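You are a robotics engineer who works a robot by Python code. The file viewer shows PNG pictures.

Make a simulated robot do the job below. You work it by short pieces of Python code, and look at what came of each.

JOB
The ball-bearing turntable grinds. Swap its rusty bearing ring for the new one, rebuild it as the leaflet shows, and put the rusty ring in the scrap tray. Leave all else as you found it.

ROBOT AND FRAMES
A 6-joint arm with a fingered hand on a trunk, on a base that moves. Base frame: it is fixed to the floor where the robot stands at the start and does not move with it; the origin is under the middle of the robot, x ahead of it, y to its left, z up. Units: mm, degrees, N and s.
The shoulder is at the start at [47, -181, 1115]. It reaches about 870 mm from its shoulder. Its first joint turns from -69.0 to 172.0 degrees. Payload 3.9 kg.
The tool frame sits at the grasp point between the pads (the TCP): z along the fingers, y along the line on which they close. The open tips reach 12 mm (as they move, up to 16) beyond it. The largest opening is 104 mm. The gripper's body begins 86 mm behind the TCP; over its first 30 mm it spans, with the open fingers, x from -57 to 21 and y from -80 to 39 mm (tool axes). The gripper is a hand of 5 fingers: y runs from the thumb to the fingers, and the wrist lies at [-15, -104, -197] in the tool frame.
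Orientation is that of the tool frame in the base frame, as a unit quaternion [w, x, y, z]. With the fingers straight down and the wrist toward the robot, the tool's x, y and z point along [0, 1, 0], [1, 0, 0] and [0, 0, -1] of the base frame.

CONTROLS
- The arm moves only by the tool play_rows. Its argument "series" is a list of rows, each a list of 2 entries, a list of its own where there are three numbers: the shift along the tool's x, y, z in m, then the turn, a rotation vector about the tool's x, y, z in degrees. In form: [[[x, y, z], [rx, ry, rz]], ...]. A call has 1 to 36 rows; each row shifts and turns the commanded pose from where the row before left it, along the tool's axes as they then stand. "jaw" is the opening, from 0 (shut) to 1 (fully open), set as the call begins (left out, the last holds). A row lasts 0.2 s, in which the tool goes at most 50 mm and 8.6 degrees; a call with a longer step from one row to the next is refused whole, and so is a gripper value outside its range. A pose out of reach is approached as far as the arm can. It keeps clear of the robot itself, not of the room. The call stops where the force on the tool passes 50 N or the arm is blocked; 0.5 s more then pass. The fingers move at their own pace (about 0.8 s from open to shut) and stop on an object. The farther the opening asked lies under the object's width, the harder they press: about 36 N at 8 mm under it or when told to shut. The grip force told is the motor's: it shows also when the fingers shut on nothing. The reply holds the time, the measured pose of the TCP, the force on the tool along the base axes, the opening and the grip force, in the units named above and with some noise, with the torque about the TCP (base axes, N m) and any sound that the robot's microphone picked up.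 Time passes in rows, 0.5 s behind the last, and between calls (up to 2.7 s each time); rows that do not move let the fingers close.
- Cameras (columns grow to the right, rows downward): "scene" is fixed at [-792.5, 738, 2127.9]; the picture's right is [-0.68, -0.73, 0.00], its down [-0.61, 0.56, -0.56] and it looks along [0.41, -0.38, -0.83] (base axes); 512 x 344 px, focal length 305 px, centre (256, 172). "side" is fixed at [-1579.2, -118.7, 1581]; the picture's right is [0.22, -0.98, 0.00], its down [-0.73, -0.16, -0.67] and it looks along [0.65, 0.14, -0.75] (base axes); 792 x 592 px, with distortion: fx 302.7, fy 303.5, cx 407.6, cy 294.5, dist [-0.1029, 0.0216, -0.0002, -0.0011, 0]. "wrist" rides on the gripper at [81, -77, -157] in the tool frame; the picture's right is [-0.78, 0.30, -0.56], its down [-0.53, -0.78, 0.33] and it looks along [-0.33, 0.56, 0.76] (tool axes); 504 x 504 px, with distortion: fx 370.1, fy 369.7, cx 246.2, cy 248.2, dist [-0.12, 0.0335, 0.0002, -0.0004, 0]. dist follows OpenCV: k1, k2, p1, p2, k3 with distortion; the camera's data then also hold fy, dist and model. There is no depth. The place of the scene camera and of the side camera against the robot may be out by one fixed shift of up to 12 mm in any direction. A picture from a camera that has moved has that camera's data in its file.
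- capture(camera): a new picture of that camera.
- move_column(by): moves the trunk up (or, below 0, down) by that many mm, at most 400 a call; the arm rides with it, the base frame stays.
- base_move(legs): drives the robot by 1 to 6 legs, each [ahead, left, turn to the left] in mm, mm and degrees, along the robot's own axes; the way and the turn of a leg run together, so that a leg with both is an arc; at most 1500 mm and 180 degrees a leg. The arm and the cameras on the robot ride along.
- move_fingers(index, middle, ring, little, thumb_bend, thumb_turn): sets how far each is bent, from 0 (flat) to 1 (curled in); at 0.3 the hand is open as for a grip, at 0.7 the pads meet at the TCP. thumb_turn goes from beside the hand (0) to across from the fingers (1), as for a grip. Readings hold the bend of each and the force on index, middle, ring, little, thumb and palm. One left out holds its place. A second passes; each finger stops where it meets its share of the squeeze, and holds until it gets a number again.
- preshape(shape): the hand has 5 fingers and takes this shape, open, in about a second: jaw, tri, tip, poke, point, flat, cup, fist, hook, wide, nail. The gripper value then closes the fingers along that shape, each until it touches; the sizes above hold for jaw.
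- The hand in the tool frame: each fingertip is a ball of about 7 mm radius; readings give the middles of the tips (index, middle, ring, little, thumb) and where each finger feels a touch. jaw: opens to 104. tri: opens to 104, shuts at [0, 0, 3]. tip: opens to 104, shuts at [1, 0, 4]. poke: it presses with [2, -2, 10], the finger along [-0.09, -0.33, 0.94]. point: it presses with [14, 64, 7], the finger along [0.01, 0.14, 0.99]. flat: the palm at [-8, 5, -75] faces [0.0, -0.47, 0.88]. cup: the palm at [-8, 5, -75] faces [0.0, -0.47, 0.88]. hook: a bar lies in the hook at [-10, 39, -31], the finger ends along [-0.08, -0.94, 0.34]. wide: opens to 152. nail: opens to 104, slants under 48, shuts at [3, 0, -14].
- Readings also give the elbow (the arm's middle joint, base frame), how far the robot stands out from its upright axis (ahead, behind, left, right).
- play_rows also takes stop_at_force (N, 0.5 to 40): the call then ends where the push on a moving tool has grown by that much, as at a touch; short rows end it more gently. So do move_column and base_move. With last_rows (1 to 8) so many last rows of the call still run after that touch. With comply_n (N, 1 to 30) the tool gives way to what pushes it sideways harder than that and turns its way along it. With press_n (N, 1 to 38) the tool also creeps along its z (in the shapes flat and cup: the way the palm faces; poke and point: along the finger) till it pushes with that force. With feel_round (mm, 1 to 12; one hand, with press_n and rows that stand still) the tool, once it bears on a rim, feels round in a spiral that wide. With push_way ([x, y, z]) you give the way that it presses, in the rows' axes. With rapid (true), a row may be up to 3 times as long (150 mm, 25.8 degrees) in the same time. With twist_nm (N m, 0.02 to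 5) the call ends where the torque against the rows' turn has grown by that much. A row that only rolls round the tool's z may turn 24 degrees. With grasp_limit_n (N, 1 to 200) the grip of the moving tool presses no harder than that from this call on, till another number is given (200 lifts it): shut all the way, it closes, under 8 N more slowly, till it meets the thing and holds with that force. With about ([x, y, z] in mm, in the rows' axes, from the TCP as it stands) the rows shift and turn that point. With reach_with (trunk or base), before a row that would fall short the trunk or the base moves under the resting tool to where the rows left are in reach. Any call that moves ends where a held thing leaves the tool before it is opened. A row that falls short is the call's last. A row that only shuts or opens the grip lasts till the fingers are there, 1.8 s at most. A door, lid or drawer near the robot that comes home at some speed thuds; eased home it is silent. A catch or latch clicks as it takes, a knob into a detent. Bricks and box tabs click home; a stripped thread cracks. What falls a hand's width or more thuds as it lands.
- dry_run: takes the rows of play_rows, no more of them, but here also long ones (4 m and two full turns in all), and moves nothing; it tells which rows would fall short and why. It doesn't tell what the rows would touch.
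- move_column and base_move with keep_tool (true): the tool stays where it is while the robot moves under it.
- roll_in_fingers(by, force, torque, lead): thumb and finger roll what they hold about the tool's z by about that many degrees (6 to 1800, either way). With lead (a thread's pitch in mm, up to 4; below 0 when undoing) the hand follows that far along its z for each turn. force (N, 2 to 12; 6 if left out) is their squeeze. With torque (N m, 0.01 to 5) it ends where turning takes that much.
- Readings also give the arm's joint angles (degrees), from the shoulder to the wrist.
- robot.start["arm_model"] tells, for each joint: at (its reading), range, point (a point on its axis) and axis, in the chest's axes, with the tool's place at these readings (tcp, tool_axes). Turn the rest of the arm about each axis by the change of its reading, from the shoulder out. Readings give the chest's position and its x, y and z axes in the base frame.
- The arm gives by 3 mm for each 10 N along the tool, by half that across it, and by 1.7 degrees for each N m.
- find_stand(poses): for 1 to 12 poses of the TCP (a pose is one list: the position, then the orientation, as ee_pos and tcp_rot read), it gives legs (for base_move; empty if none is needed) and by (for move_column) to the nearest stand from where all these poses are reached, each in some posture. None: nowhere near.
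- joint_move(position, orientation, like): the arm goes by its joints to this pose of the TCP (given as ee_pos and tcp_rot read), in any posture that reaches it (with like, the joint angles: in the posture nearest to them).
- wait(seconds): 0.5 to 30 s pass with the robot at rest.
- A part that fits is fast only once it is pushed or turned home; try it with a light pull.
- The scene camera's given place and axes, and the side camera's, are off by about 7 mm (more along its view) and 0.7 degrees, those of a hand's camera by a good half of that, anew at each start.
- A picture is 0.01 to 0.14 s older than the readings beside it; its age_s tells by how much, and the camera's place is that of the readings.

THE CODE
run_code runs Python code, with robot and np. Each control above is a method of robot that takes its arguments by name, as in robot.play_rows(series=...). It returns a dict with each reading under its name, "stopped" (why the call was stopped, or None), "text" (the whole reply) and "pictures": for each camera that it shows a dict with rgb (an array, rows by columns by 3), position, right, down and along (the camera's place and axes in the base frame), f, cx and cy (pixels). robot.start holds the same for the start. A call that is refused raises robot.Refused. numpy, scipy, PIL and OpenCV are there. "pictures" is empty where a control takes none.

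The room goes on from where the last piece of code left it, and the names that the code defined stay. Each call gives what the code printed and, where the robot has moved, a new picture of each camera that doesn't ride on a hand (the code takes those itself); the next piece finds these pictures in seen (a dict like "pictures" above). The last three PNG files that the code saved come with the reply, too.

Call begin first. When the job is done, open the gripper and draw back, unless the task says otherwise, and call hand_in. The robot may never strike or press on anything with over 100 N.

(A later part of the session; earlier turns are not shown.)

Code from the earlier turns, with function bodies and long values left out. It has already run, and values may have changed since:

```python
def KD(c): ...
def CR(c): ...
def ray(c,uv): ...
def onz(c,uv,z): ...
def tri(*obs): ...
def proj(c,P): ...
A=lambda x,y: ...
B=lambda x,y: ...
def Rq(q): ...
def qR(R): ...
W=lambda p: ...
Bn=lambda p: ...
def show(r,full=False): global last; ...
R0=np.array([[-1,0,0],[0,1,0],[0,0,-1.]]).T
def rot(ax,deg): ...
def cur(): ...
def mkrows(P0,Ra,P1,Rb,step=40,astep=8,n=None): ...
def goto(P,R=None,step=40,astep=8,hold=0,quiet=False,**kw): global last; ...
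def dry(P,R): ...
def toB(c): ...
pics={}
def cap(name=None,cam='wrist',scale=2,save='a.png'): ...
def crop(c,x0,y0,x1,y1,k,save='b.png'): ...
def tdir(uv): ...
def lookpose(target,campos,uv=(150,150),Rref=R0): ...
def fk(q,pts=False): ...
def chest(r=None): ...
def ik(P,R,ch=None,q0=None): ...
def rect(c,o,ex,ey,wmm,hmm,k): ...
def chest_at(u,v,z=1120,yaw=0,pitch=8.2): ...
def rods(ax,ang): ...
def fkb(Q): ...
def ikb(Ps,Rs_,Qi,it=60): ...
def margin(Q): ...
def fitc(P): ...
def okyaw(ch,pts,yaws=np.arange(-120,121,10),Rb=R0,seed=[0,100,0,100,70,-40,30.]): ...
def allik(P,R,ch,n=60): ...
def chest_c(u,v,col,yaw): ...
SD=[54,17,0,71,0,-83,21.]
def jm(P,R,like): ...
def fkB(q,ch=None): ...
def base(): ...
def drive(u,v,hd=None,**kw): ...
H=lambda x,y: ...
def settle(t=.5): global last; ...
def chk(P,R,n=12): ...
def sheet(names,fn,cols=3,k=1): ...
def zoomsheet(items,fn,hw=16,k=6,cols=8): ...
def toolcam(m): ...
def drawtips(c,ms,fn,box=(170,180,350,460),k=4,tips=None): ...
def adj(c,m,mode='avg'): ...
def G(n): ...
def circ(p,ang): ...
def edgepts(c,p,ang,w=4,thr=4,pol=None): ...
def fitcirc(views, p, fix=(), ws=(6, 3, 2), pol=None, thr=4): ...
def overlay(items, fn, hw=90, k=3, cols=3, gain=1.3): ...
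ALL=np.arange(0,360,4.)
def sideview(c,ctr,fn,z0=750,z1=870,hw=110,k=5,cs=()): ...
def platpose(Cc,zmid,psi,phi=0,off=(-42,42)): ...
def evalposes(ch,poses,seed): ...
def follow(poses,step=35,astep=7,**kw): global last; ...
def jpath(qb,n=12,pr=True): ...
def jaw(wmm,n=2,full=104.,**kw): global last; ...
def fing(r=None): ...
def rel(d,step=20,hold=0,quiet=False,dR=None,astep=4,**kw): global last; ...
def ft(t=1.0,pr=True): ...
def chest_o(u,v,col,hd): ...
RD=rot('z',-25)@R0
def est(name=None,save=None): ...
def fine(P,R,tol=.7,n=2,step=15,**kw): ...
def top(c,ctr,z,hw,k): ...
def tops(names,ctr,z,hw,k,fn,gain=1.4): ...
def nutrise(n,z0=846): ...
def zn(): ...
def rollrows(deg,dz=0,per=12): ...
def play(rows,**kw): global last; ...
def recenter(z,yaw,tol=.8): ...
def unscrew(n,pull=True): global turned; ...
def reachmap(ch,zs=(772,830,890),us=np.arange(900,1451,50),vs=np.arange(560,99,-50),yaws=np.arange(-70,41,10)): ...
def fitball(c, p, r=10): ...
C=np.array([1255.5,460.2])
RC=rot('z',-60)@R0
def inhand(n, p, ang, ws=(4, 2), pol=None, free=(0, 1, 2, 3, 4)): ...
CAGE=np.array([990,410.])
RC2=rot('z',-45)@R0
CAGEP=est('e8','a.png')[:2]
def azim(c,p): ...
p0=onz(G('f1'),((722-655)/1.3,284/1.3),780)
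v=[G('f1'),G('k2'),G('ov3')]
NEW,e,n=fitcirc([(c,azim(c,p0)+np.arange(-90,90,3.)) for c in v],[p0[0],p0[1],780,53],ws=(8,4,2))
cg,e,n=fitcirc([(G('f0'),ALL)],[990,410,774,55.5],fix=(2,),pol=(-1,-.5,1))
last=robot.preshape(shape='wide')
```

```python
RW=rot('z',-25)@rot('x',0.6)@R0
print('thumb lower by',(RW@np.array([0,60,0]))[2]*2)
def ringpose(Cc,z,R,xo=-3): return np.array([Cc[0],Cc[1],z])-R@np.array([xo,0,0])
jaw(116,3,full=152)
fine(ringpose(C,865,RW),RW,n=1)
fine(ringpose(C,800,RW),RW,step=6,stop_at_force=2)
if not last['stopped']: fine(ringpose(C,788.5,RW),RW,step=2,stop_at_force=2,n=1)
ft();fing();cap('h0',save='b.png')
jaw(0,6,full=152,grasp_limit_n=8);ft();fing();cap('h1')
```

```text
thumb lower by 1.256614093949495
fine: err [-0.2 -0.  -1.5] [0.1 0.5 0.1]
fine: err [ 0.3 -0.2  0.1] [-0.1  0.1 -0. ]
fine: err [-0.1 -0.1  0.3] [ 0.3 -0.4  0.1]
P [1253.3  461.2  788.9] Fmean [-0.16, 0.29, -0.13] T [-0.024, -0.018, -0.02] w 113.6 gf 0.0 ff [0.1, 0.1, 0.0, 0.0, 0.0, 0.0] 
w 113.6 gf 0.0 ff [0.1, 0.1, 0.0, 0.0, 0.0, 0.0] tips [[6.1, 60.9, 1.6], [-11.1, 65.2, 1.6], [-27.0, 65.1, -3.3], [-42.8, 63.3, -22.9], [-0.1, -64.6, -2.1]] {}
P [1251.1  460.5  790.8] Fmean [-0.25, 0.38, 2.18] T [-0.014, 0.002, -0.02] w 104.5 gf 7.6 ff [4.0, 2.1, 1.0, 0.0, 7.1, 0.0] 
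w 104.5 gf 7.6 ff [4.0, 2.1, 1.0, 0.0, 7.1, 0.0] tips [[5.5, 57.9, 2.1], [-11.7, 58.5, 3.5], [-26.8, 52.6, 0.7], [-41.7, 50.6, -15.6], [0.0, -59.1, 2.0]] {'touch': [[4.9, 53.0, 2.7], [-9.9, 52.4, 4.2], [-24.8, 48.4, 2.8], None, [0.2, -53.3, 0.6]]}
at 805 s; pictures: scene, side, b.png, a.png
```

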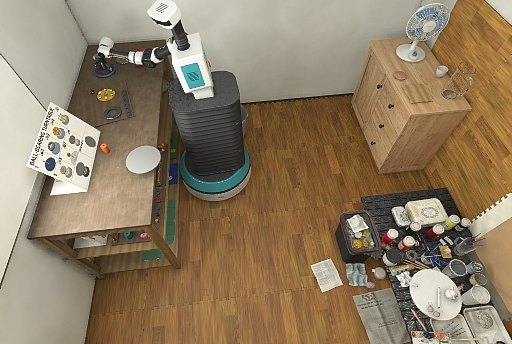

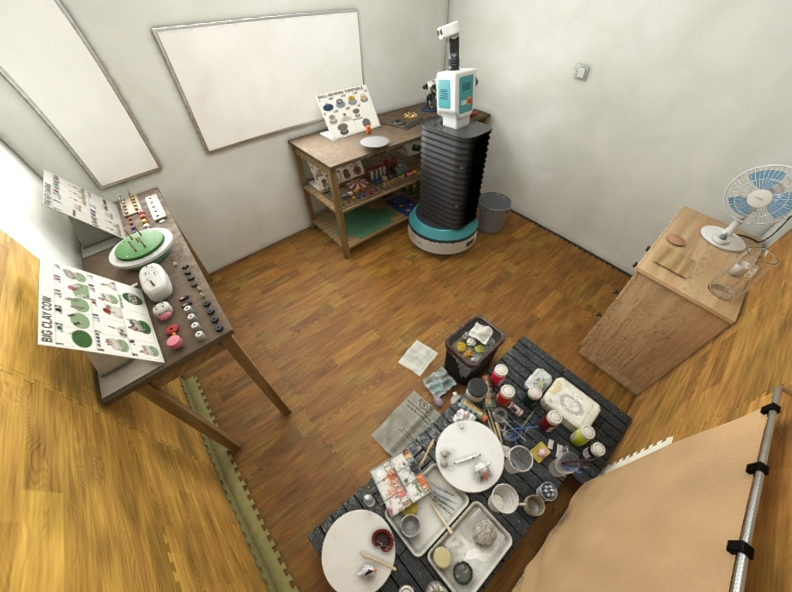

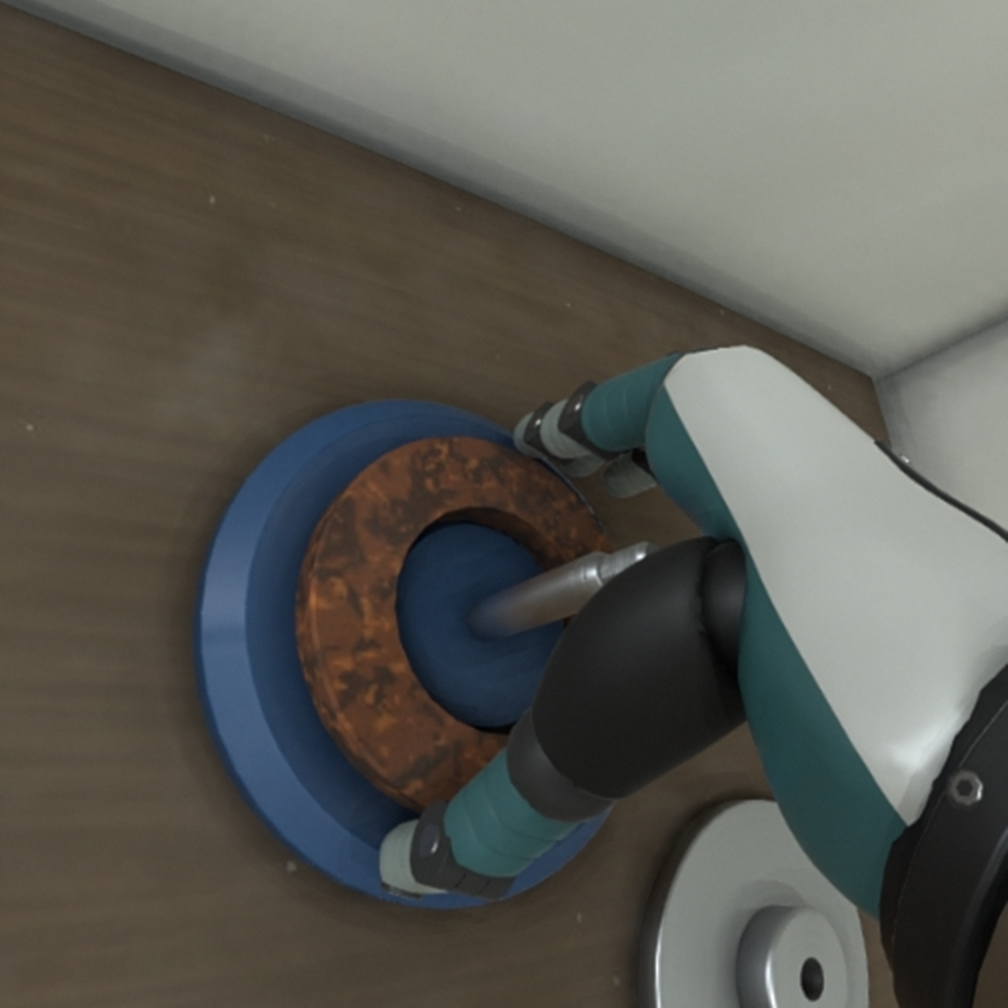

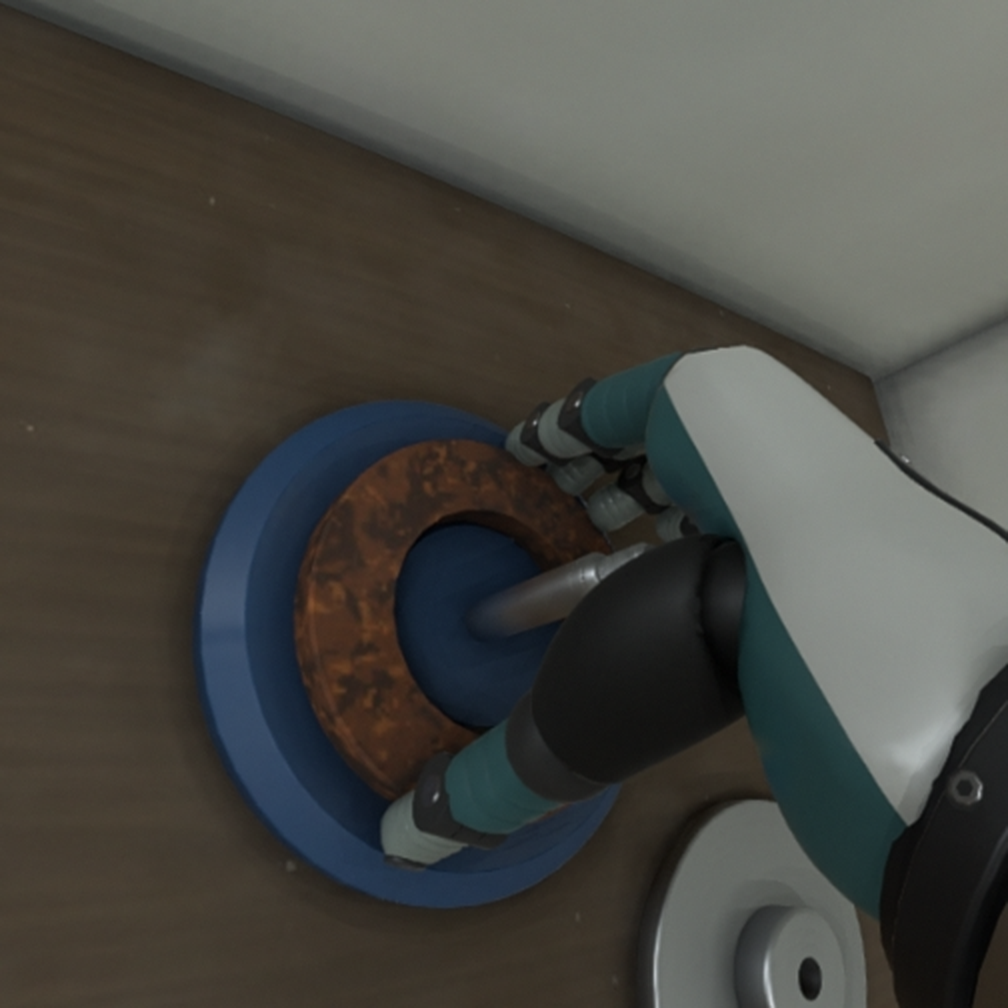

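```python
jaw(111,4,full=152);fing()
rel([0,0,-6],step=.6,stop_at_force=2);ft();fing()
jaw(0,6,full=152,grasp_limit_n=8);ft();fing();cap('h2')
```

```text
w 110.4 gf 0.0 ff [0.0, 0.0, 0.0, 0.0, 0.0, 0.0] tips [[6.3, 62.0, 1.6], [-10.5, 62.3, 2.4], [-26.1, 61.9, -0.9], [-42.9, 59.7, -20.8], [0.2, -63.2, -0.2]] {}
t 808.4 P [1250.5  461.8  783.9] z [0.011, 0.015, -1.0] y [0.421, 0.907, 0.018] F [0.1 0.9 2.3] w 110.4 gf 0.1 stop None
P [1251.9  460.5  783.9] Fmean [0.19, -0.66, 2.19] T [-0.068, 0.025, 0.0] w 112.1 gf 8.0 ff [1.9, 1.2, 0.0, 0.1, 5.0, 0.0] 
w 112.1 gf 8.0 ff [1.9, 1.2, 0.0, 0.1, 5.0, 0.0] tips [[6.0, 58.5, 1.8], [-11.0, 61.5, 2.3], [-26.9, 63.0, -0.9], [-42.9, 59.7, -20.8], [0.9, -58.2, -0.1]] {'touch': [[5.2, 52.7, -3.7], [-9.8, 62.3, 8.4], None, None, [-1.1, -54.7, 2.5]]}
P [1252.4  462.7  784.1] Fmean [-0.3, -0.08, 4.29] T [-0.029, -0.046, -0.06] w 108.6 gf 8.1 ff [3.9, 2.0, 0.1, 0.0, 6.5, 0.1] 
w 108.6 gf 8.1 ff [3.9, 2.0, 0.1, 0.0, 6.5, 0.1] tips [[6.0, 58.5, 1.8], [-11.3, 60.1, 3.5], [-27.8, 56.1, 1.3], [-42.5, 53.2, -16.7], [-0.2, -58.9, 1.5]] {'touch': [[5.1, 52.3, -2.4], [-7.8, 61.5, 10.2], None, None, [-1.2, -54.4, -0.6]]}
at 812 s; pictures: scene, side, a.png
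```

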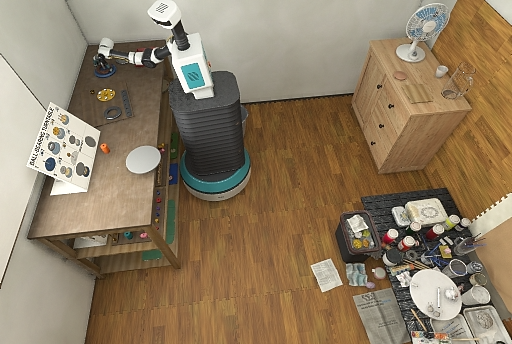

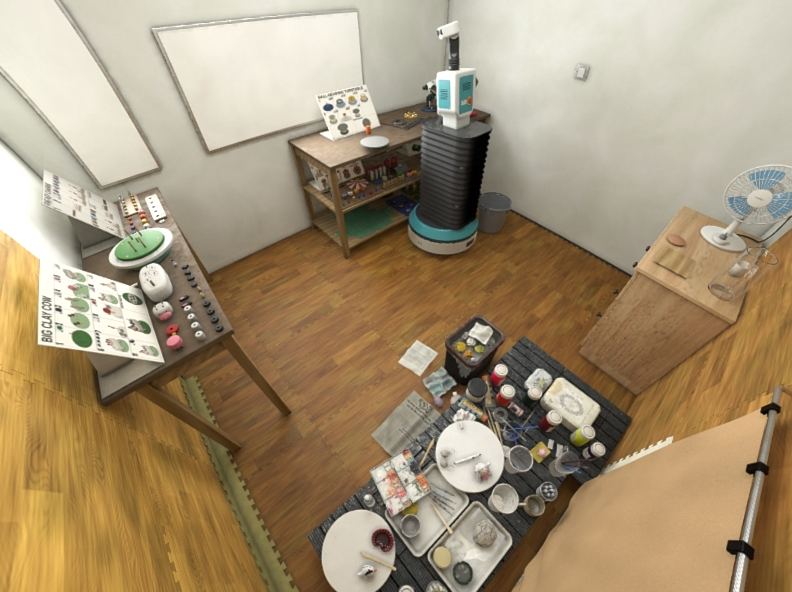

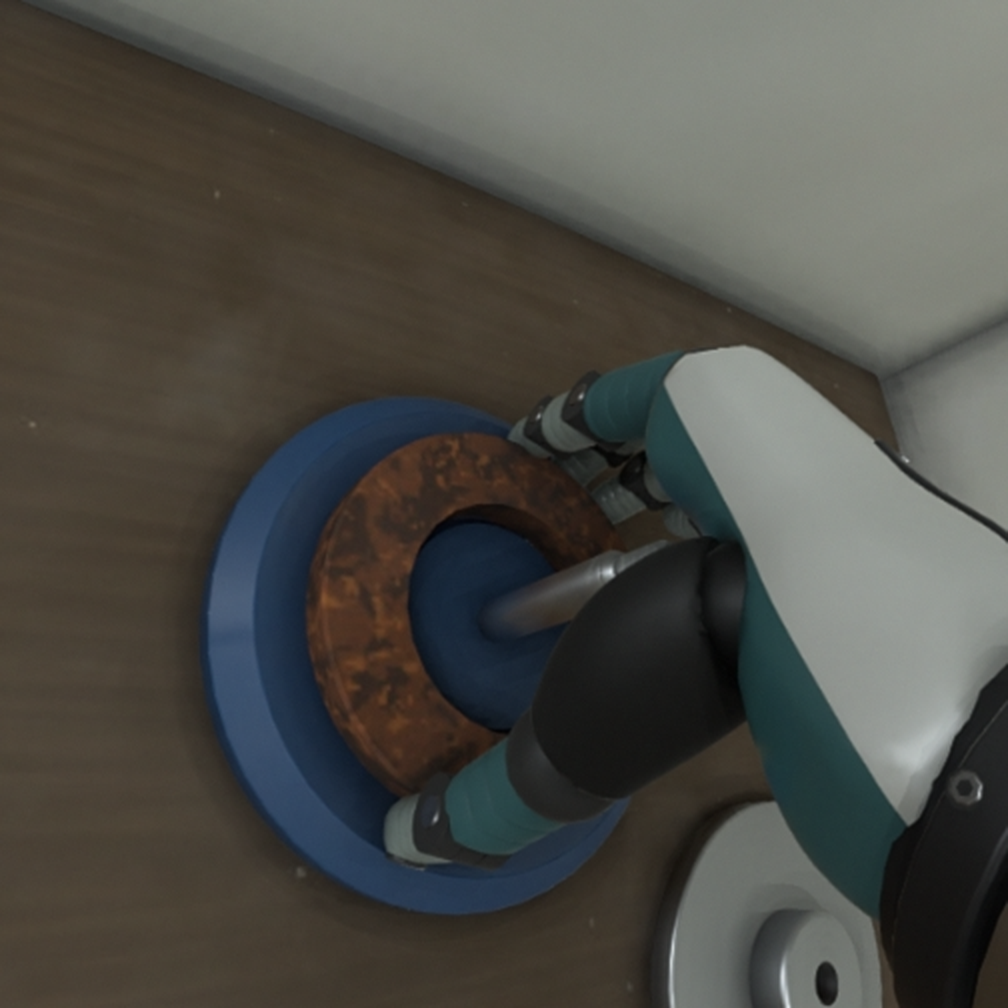

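```python
jaw(114,4,full=152,grasp_limit_n=200);rel([0,0,2.2],quiet=True);ft(.5);print(est()[0])
jaw(0,7,full=152,grasp_limit_n=22);ft();fing();cap('h3',save='b.png')
for i in range(3):
    rel([0,0,2],step=1,quiet=True);F=ft(.5)
fing();cap('h4')
```

```text
P [1252.3  463.   784.5] Fmean [-0.07, 0.1, 0.32] T [-0.013, -0.034, -0.03] w 112.0 gf 0.0 ff [0.1, 0.0, 0.0, 0.0, 0.0, 0.0] 
[1252.6  463.3  784.4]
P [1251.8  461.8  786.5] Fmean [-1.34, -0.76, 4.92] T [-0.077, 0.055, -0.02] w 100.2 gf 21.8 ff [12.3, 4.4, 2.4, 0.0, 20.0, 0.1] 
w 100.2 gf 21.8 ff [12.3, 4.4, 2.4, 0.0, 20.0, 0.1] tips [[6.7, 56.9, 3.1], [-10.8, 57.6, 4.0], [-26.3, 52.5, 1.2], [-42.8, 52.3, -17.7], [0.6, -60.0, 1.2]] {'touch': [[6.1, 52.4, 0.9], [-10.5, 52.0, 3.4], [-25.0, 49.2, 0.9], None, [0.3, -54.1, -1.2]]}
P [1252.1  462.4  788.6] Fmean [-1.3, -0.59, 2.19] T [-0.101, 0.088, 0.01] w 100.2 gf 22.3 ff [11.9, 5.3, 2.8, 0.0, 20.5, 0.1] 
P [1251.3  461.5  788. ] Fmean [-0.07, 1.04, -0.65] T [-0.015, 0.038, 0.01] w 100.3 gf 21.7 ff [12.8, 5.7, 3.3, 0.1, 19.8, 0.0] 
P [1252.5  461.4  788.9] Fmean [-0.03, 0.21, -1.93] T [0.0, 0.0, -0.03] w 102.9 gf 21.9 ff [12.2, 6.1, 3.3, 0.0, 20.3, 0.0] 
w 102.9 gf 21.9 ff [12.2, 6.1, 3.3, 0.0, 20.3, 0.0] tips [[6.0, 57.9, 2.1], [-10.8, 57.6, 4.0], [-26.3, 52.5, 1.2], [-42.8, 52.3, -17.7], [-1.2, -58.7, 2.1]] {'touch': [[6.1, 52.4, 1.2], [-10.2, 52.7, 4.2], [-25.1, 49.0, 1.0], None, [-0.5, -53.3, -1.0]]}
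at 824 s; pictures: scene, side, b.png, a.png
```

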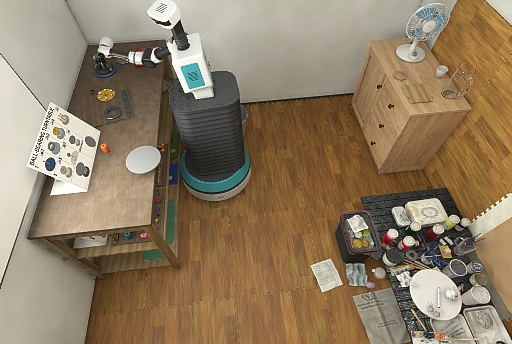

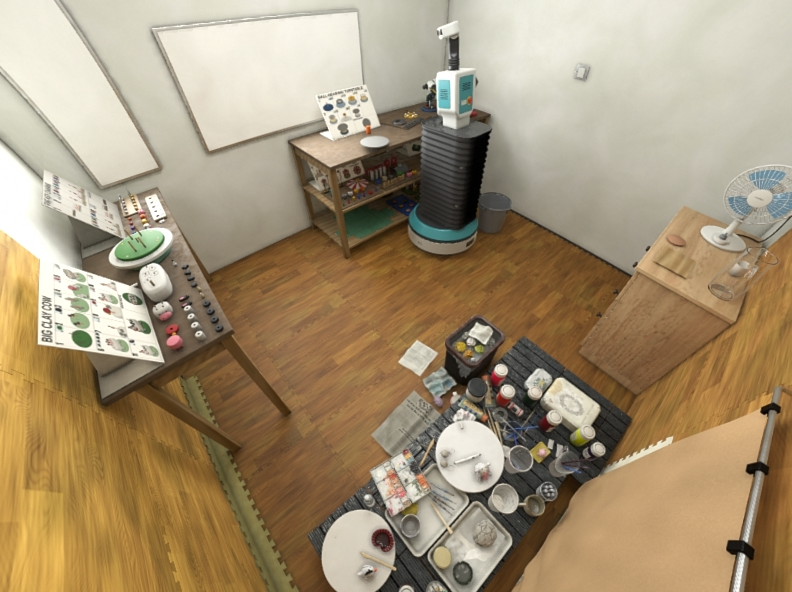

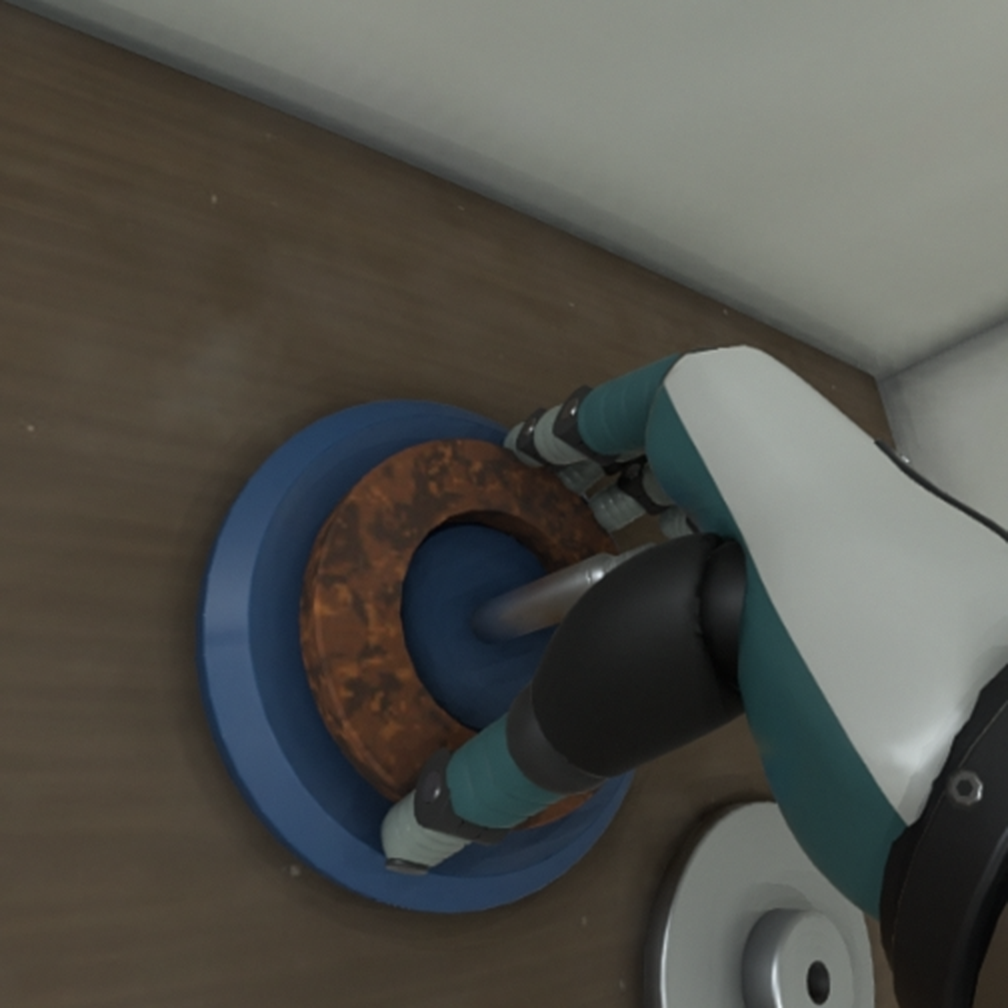

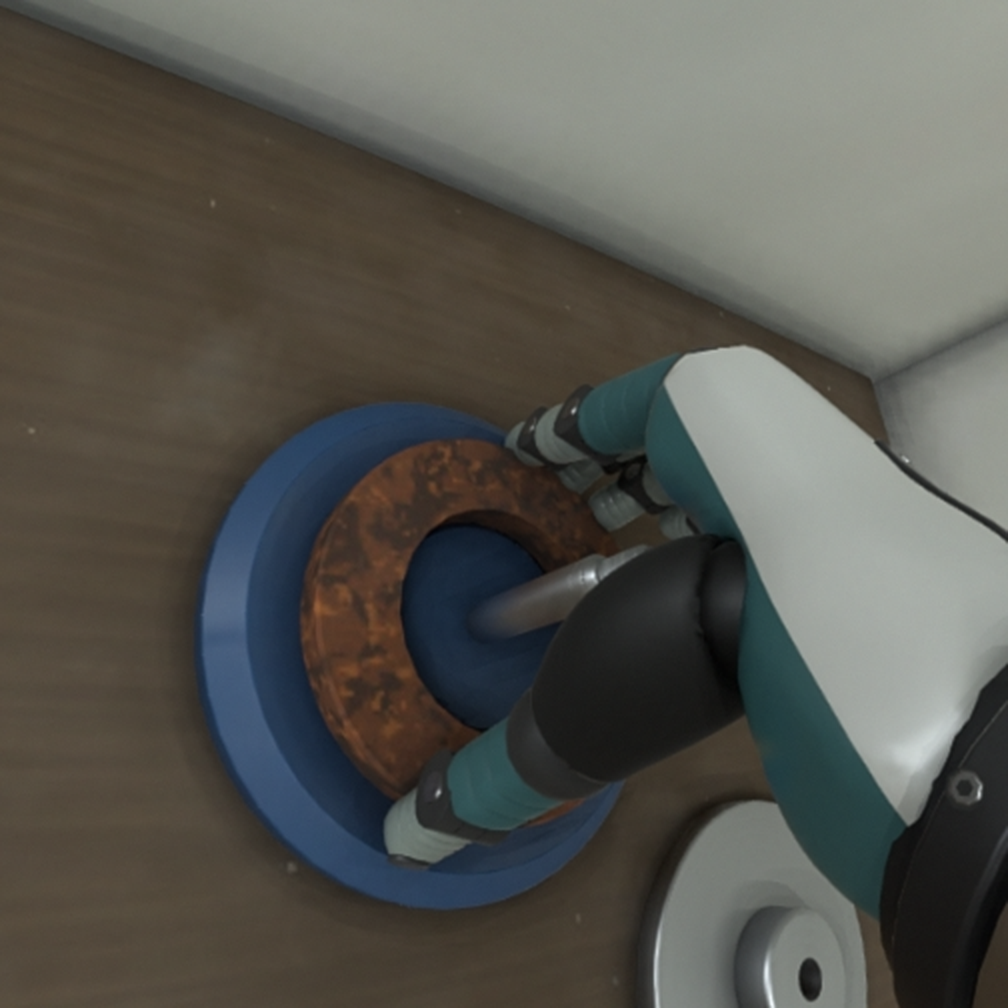

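```python
rel([0,0,15],step=2,stop_at_force=4);ft(.5)
rel([0,0,80],step=6,stop_at_force=4);ft(.5);fing();cap('h5',save='b.png')
print(inhand('h4',[-3,0,0,0,0,53.6],np.arange(-85,75,2.),pol=(-1,0,1))[:3])
OLD=np.array([1030,175.])
for st in [(520,-330,5),(520,-370,0),(560,-350,0),(560,-330,-5)]:
  for col in (18,60):
    ch=chest_o(st[0],st[1],col,st[2])
    a1=evalposes(ch,[([*OLD,z],rot('z',-35)@R0) for z in(772,830,880)],SD);a2=evalposes(ch,[([809,342,z],RD) for z in(780,830,880)],SD)
    print(st,col,np.round(a1[1:]),np.round(a2[1:]))
```

```text
t 825.5 P [1253.2  461.4  805.7] z [0.011, 0.011, -1.0] y [0.421, 0.907, 0.015] F [-0.4 -0.4 -1.2] w 102.9 gf 21.9 stop None
P [1253.2  461.3  805.5] Fmean [0.03, -0.29, -1.93] T [0.046, 0.021, -0.02] w 102.9 gf 22.4 ff [12.4, 5.9, 3.2, 0.0, 20.4, 0.1] 
t 829.8 P [1250.7  461.2  885.3] z [0.011, 0.011, -1.0] y [0.421, 0.907, 0.015] F [-0.2  0.6 -2.6] w 102.9 gf 22.0 stop None
P [1250.8  461.1  885.1] Fmean [0.03, 0.05, -1.82] T [0.018, 0.026, -0.04] w 102.7 gf 21.7 ff [11.3, 5.9, 3.6, 0.0, 19.4, 0.0] 
w 102.7 gf 21.7 ff [11.3, 5.9, 3.6, 0.0, 19.4, 0.0] tips [[6.0, 57.9, 2.1], [-10.8, 57.6, 4.0], [-26.3, 52.5, 1.2], [-42.8, 52.3, -17.7], [-0.3, -58.0, 2.4]] {'touch': [[5.1, 52.0, 1.1], [-10.1, 52.4, 3.7], [-25.5, 49.2, 0.5], None, [-0.4, -53.1, 0.5]]}
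(array([-4.5,  1.8,  6.5, -5. , -2.4]), 0.2, 80)
(520, -330, 5) 18 [ 25.  35.  16. 956.] [  0.  25. 104. 888.]
(520, -330, 5) 60 [  0.  40.  27. 959.] [  0.  31.  97. 932.]
(520, -370, 0) 18 [  0.  26.  69. 893.] [  0.  25.  76. 939.]
(520, -370, 0) 60 [  0.  33.  78. 928.] [  0.  25.  56. 994.]
(560, -350, 0) 18 [  0.  21.  62. 877.] [  0.  21.  91. 916.]
(560, -350, 0) 60 [  0.  28.  73. 911.] [  0.  21.  77. 964.]
(560, -330, -5) 18 [  0.  19.  72. 862.] [  0.  14.  93. 915.]
(560, -330, -5) 60 [  0.  26.  82. 899.] [  0.  15.  80. 961.]
at 830 s; pictures: scene, side, b.png
```

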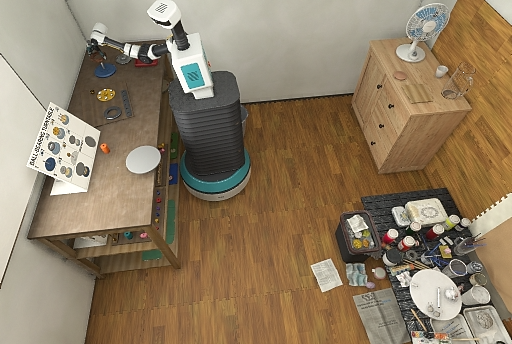

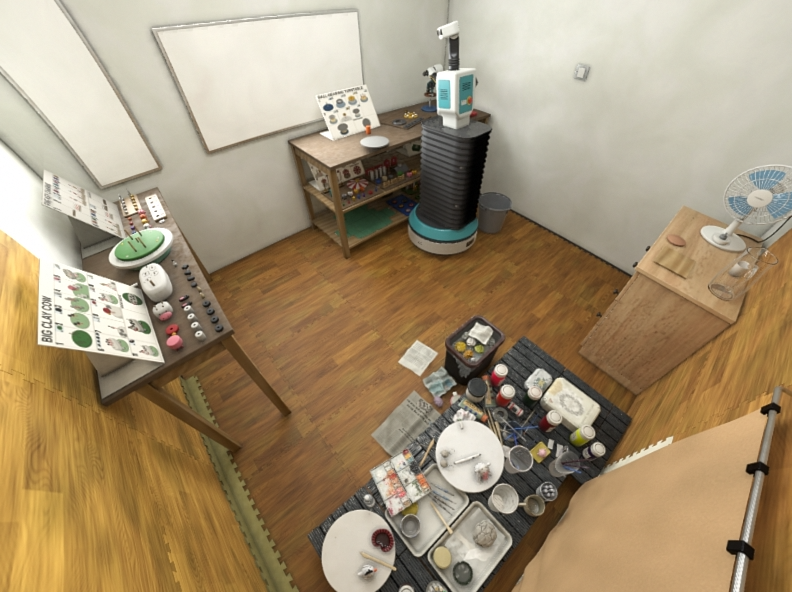

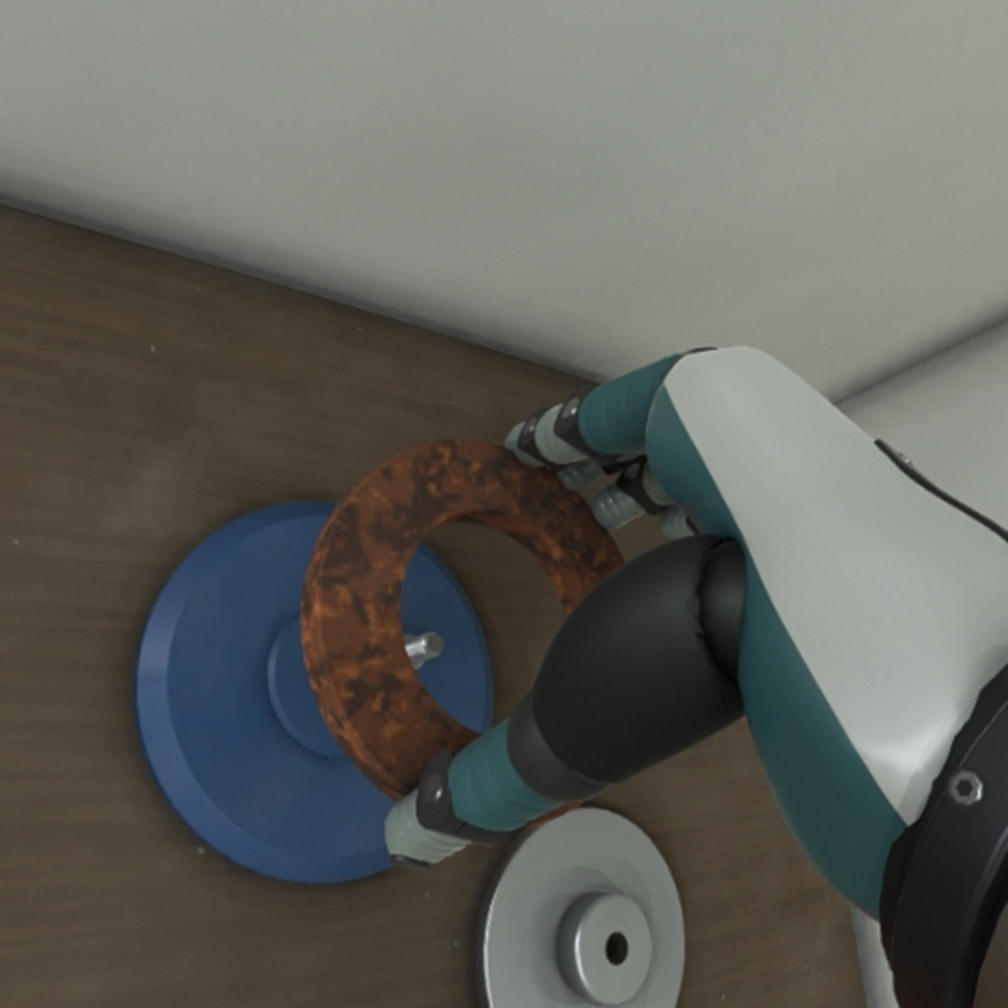

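```python
RW2=rot('z',-35)@rot('x',0.6)@R0
goto([1215,320,880],rot('z',-30)@rot('x',0.6)@R0,step=15)
drive(550,-355,0,stop_at_force=10);ft(.5)
print(chk([*OLD,860],RW2),chk([*OLD,772],RW2))
goto([*OLD,860],RW2,step=15);settle();cap('h6',save='b.png')
goto([*OLD,785],RW2,step=8,stop_at_force=3)
if not last['stopped']: rel([0,0,-20],step=1,stop_at_force=2.5)
ft();fing();OLDP=est('h7')[:2];print(OLDP[0])
```

```text
t 833.5 P [1216.9  320.5  880. ] z [0.006, 0.004, -1.0] y [0.493, 0.87, 0.007] F [-0.2 -0.2 -1.9] w 99.0 gf 22.1 stop None
t 840.2 P [1033.9  152.5  879.9] z [0.006, 0.004, -1.0] y [0.57, 0.822, 0.007] F [ 0.5  0.1 -2.3] w 103.0 gf 21.7 stop None
base [ 546.8 -352.4   -0.2]
P [1032.9  153.4  878.8] Fmean [0.29, 0.25, -1.76] T [-0.004, -0.028, 0.01] w 103.0 gf 22.0 ff [10.1, 5.4, 3.3, 0.0, 17.7, 0.0] 
(array([ 28.9,  39. ,   0. ,  99.8,  18. , -89.6,  35.6]), array([ 0. , 23.8, 55.1]), array([ 937.1, -190.9,  905.1])) (array([ 22.7,  34.1,   0. ,  92.7,  12.7, -77. ,  35.5]), array([ 0. , 24.8, 56.2]), array([ 914.2, -211.6,  876.8]))
t 841.5 P [1029.4  174.5  861.6] z [0.008, 0.002, -1.0] y [0.57, 0.822, 0.006] F [-0.1  0.5 -1.9] w 103.0 gf 21.5 stop None
t 845.6 P [1032.2  176.5  782.4] z [0.006, 0.012, -1.0] y [0.578, 0.816, 0.013] F [ 0.1  0.2 -1.8] w 102.4 gf 21.6 stop None
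t 849.0 P [1031.3  177.3  773.4] z [0.004, 0.014, -1.0] y [0.578, 0.816, 0.014] F [-1.   0.5  0.3] w 102.3 gf 22.0 stop stopped in row 14: the force on the tool changed by as much as was asked; the commanded pose now lies on the row's line, as far along as the tool got
P [1031.7  177.2  773.4] Fmean [-0.55, 0.06, -0.18] T [-0.015, 0.088, -0.01] w 102.3 gf 22.5 ff [11.7, 5.9, 3.9, 0.1, 19.5, 0.0] 
w 102.3 gf 22.5 ff [11.7, 5.9, 3.9, 0.1, 19.5, 0.0] tips [[5.4, 57.4, 3.1], [-10.7, 57.6, 3.7], [-26.5, 52.4, 1.9], [-42.8, 52.3, -17.7], [-0.8, -58.8, 2.0]] {'touch': [[4.6, 52.0, 2.4], [-11.3, 52.1, 3.5], [-25.3, 49.6, 2.4], None, [-2.2, -53.6, 1.3]]}
[1031.4  177.2  773.4]
at 850 s; pictures: scene, side, b.png
```

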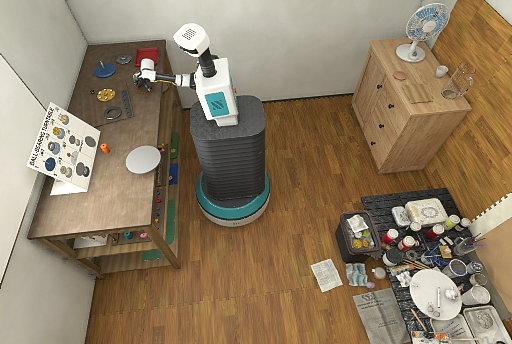

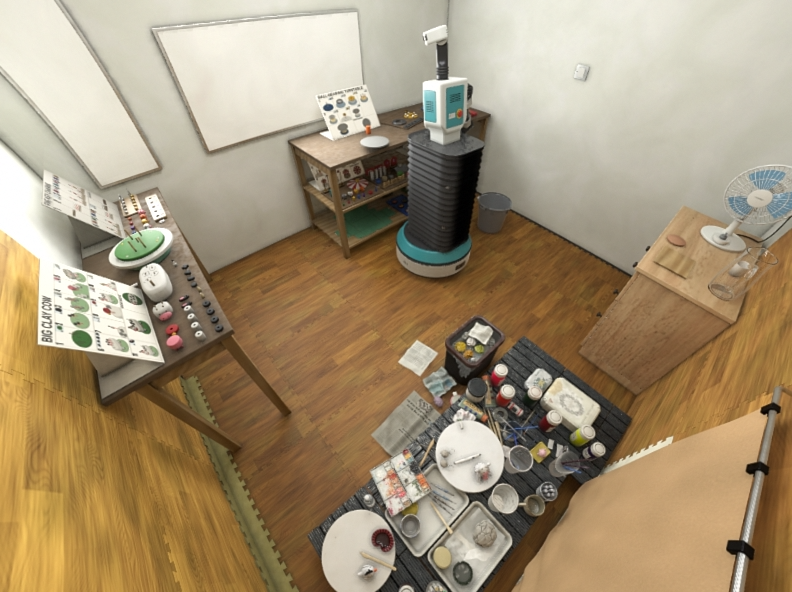

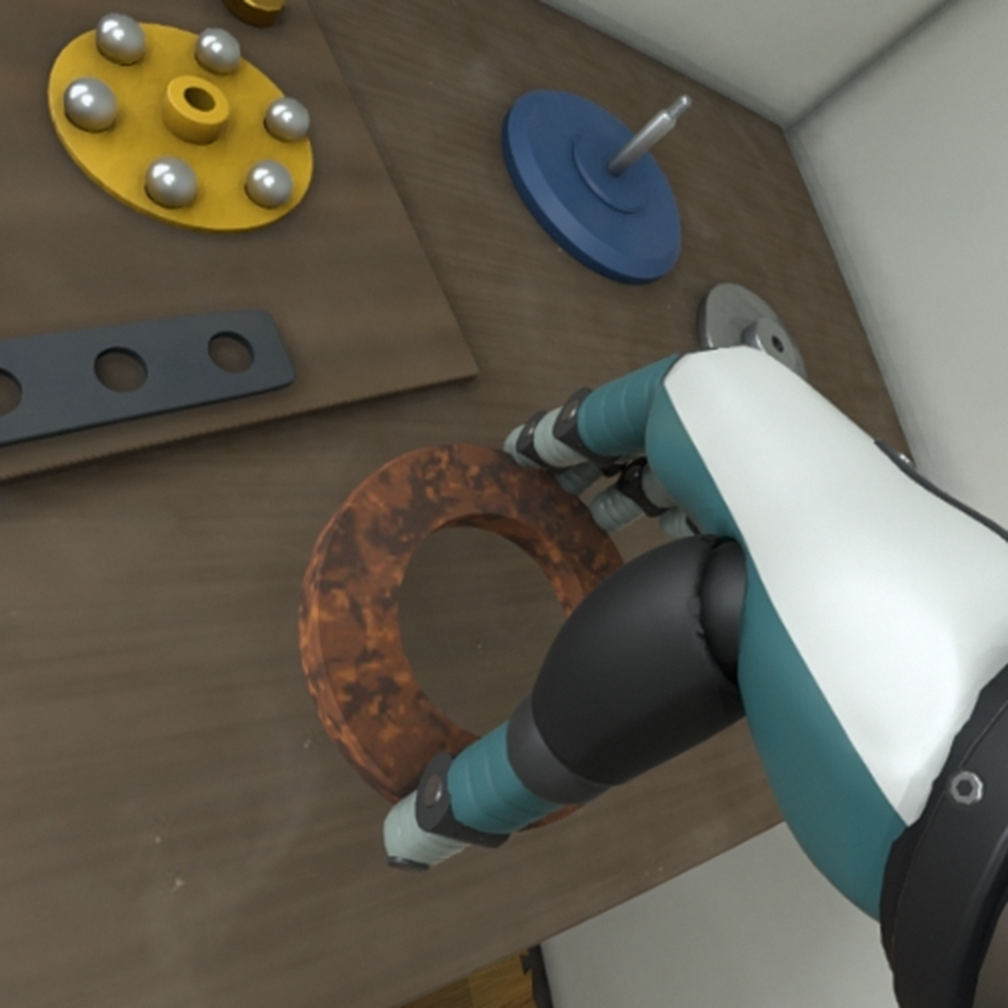

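```python
jaw(122,5,full=152,grasp_limit_n=200);ft(.5);rel([0,0,30],step=6,stop_at_force=3);rel([0,0,60],step=20,quiet=True);settle();cap('h8',save=None)
print(fitcirc([(G('h8'),np.arange(60,240,3.))],[*OLD,771.5,53.6],fix=(2,3),ws=(8,4,2),pol=(-1,0,1)))
print(chk([830,290,870],RW))
goto([830,290,870],RW,step=30,quiet=True);settle(.8);cap('i0',save=None)
goto([840,320,850],rot('z',5)@R0,step=30,astep=6,quiet=True);settle(.8);cap('i1',save=None)
v=[G('i0'),G('i1')]
NEW,e,n=fitcirc([(c,azim(c,NEW)+np.arange(-90,90,3.)) for c in v],[809,342,781,53.6],ws=(6,4,2));print('new out',NEW,e,n)
NI,e,n=fitcirc([(c,ALL) for c in v],[*NEW[:2],781,31],ws=(4,2));print(NI,e,n)
overlay([(c,[NEW,NI],NEW[:3]) for c in v],'a.png',hw=100,k=3)
```

```text
P [1031.8  175.6  773. ] Fmean [-0.21, -0.3, -0.11] T [-0.004, -0.028, -0.03] w 123.2 gf 0.0 ff [0.1, 0.0, 0.0, 0.1, 0.1, 0.0] 
t 854.1 P [1032.6  176.1  803.3] z [0.006, 0.012, -1.0] y [0.578, 0.816, 0.013] F [0.3 0.3 0.9] w 123.2 gf 0.2 stop None
(array([1034.8,  172.8,  771.5,   53.6]), 0.26, 41)
(array([ 48.9,   1.3,   0. ,  82.9, -13.5, -89.8,  20.1]), array([ 0., 21., 72.]), array([736.7, -69.6, 905. ]))
new out [808.  339.4 784.7  52.2] 0.29 120
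[807.9 339.2 786.3  30.7] 0.25 180
at 862 s; pictures: scene, side, a.png
```

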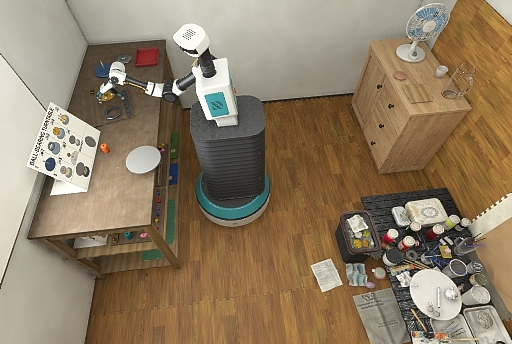

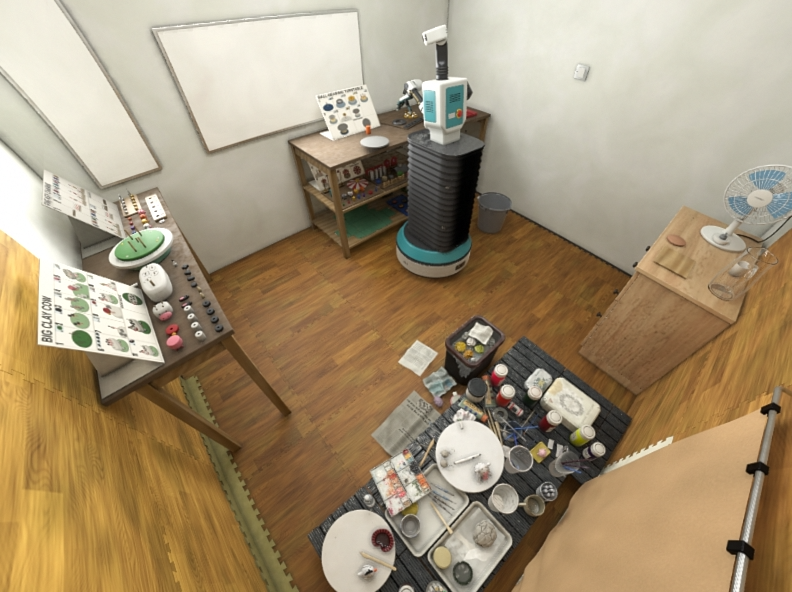

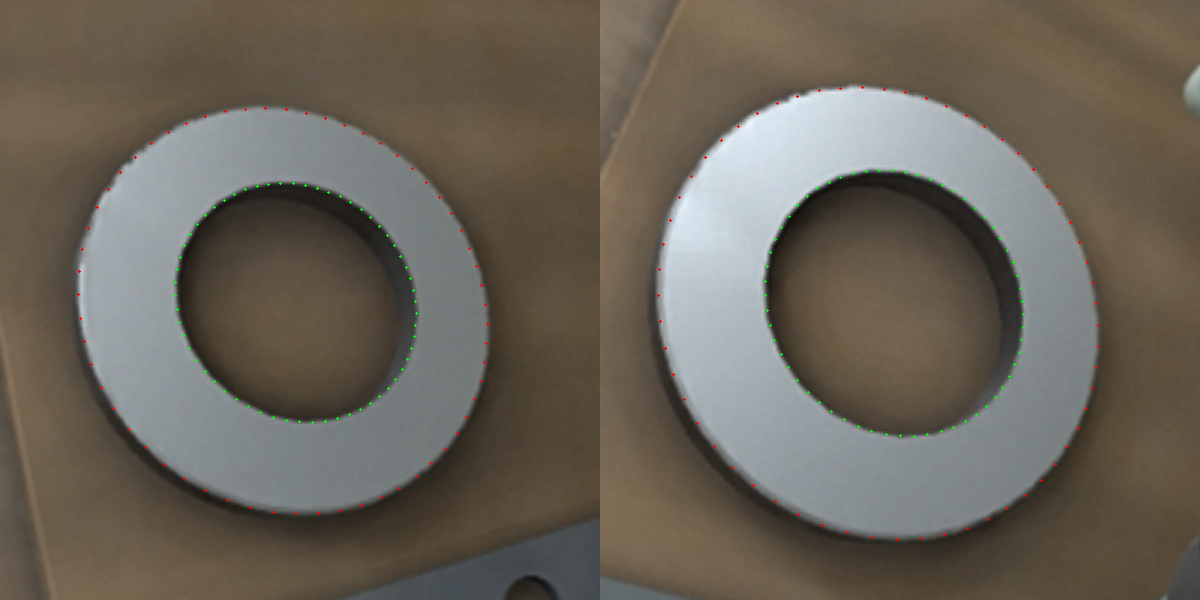

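```python
NEW,e,n=fitcirc([(c,ALL) for c in v],[*NI[:2],781,31.3],fix=(2,),ws=(4,2));print(NEW,e)
jaw(117,3,full=152)
RW=rot('z',-25)@rot('x',0.9)@R0
fine(ringpose(NEW,815,RW),RW,n=1)
fine(ringpose(NEW,790,RW),RW,step=4,stop_at_force=2,n=1)
jaw(112,3,full=152)
rel([0,0,-14],step=.7,stop_at_force=2);ft();fing();print(est()[0])
jaw(0,7,full=152,grasp_limit_n=28);ft();fing();cap('i2')
```

```text
[808.9 341.6 781.   31.3] 0.29
fine: err [-0.5 -0.1 -0.9] [-0.2 -0.4 -0.3]
fine: err [-1.8  0.2  0.5] [0.2 0.1 0.1]
t 875.5 P [806.1 342.4 777. ] z [0.004, 0.018, -1.0] y [0.42, 0.907, 0.019] F [0.7 0.2 0.3] w 112.9 gf 0.1 stop None
P [806.  342.3 776.9] Fmean [-0.01, -0.44, 0.83] T [0.01, 0.02, 0.01] w 113.0 gf 0.0 ff [0.1, 0.7, 0.1, 0.0, 0.3, 0.1] 
w 113.0 gf 0.0 ff [0.1, 0.7, 0.1, 0.0, 0.3, 0.1] tips [[6.3, 63.0, -0.6], [-12.0, 63.6, 2.4], [-28.2, 62.9, -2.0], [-43.7, 60.8, -22.1], [-0.1, -62.8, -0.1]] {'touch': [None, [-9.6, 65.7, 9.3], None, None, None]}
[805.6 342.8 776.4]
P [805.3 344.2 780.4] Fmean [1.14, 1.75, 5.94] T [-0.328, 0.146, 0.0] w 99.6 gf 27.9 ff [17.8, 9.0, 3.0, 0.0, 28.6, 0.0] 
w 99.6 gf 27.9 ff [17.8, 9.0, 3.0, 0.0, 28.6, 0.0] tips [[6.4, 55.2, 3.8], [-11.1, 56.8, 3.1], [-28.2, 52.8, 1.5], [-43.1, 49.3, -14.6], [-0.2, -58.6, 2.3]] {'touch': [[6.5, 51.8, -0.9], [-10.5, 53.0, 4.3], [-26.3, 47.0, 0.9], None, [-0.5, -53.8, -0.4]]}
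at 879 s; pictures: scene, side, a.png
```

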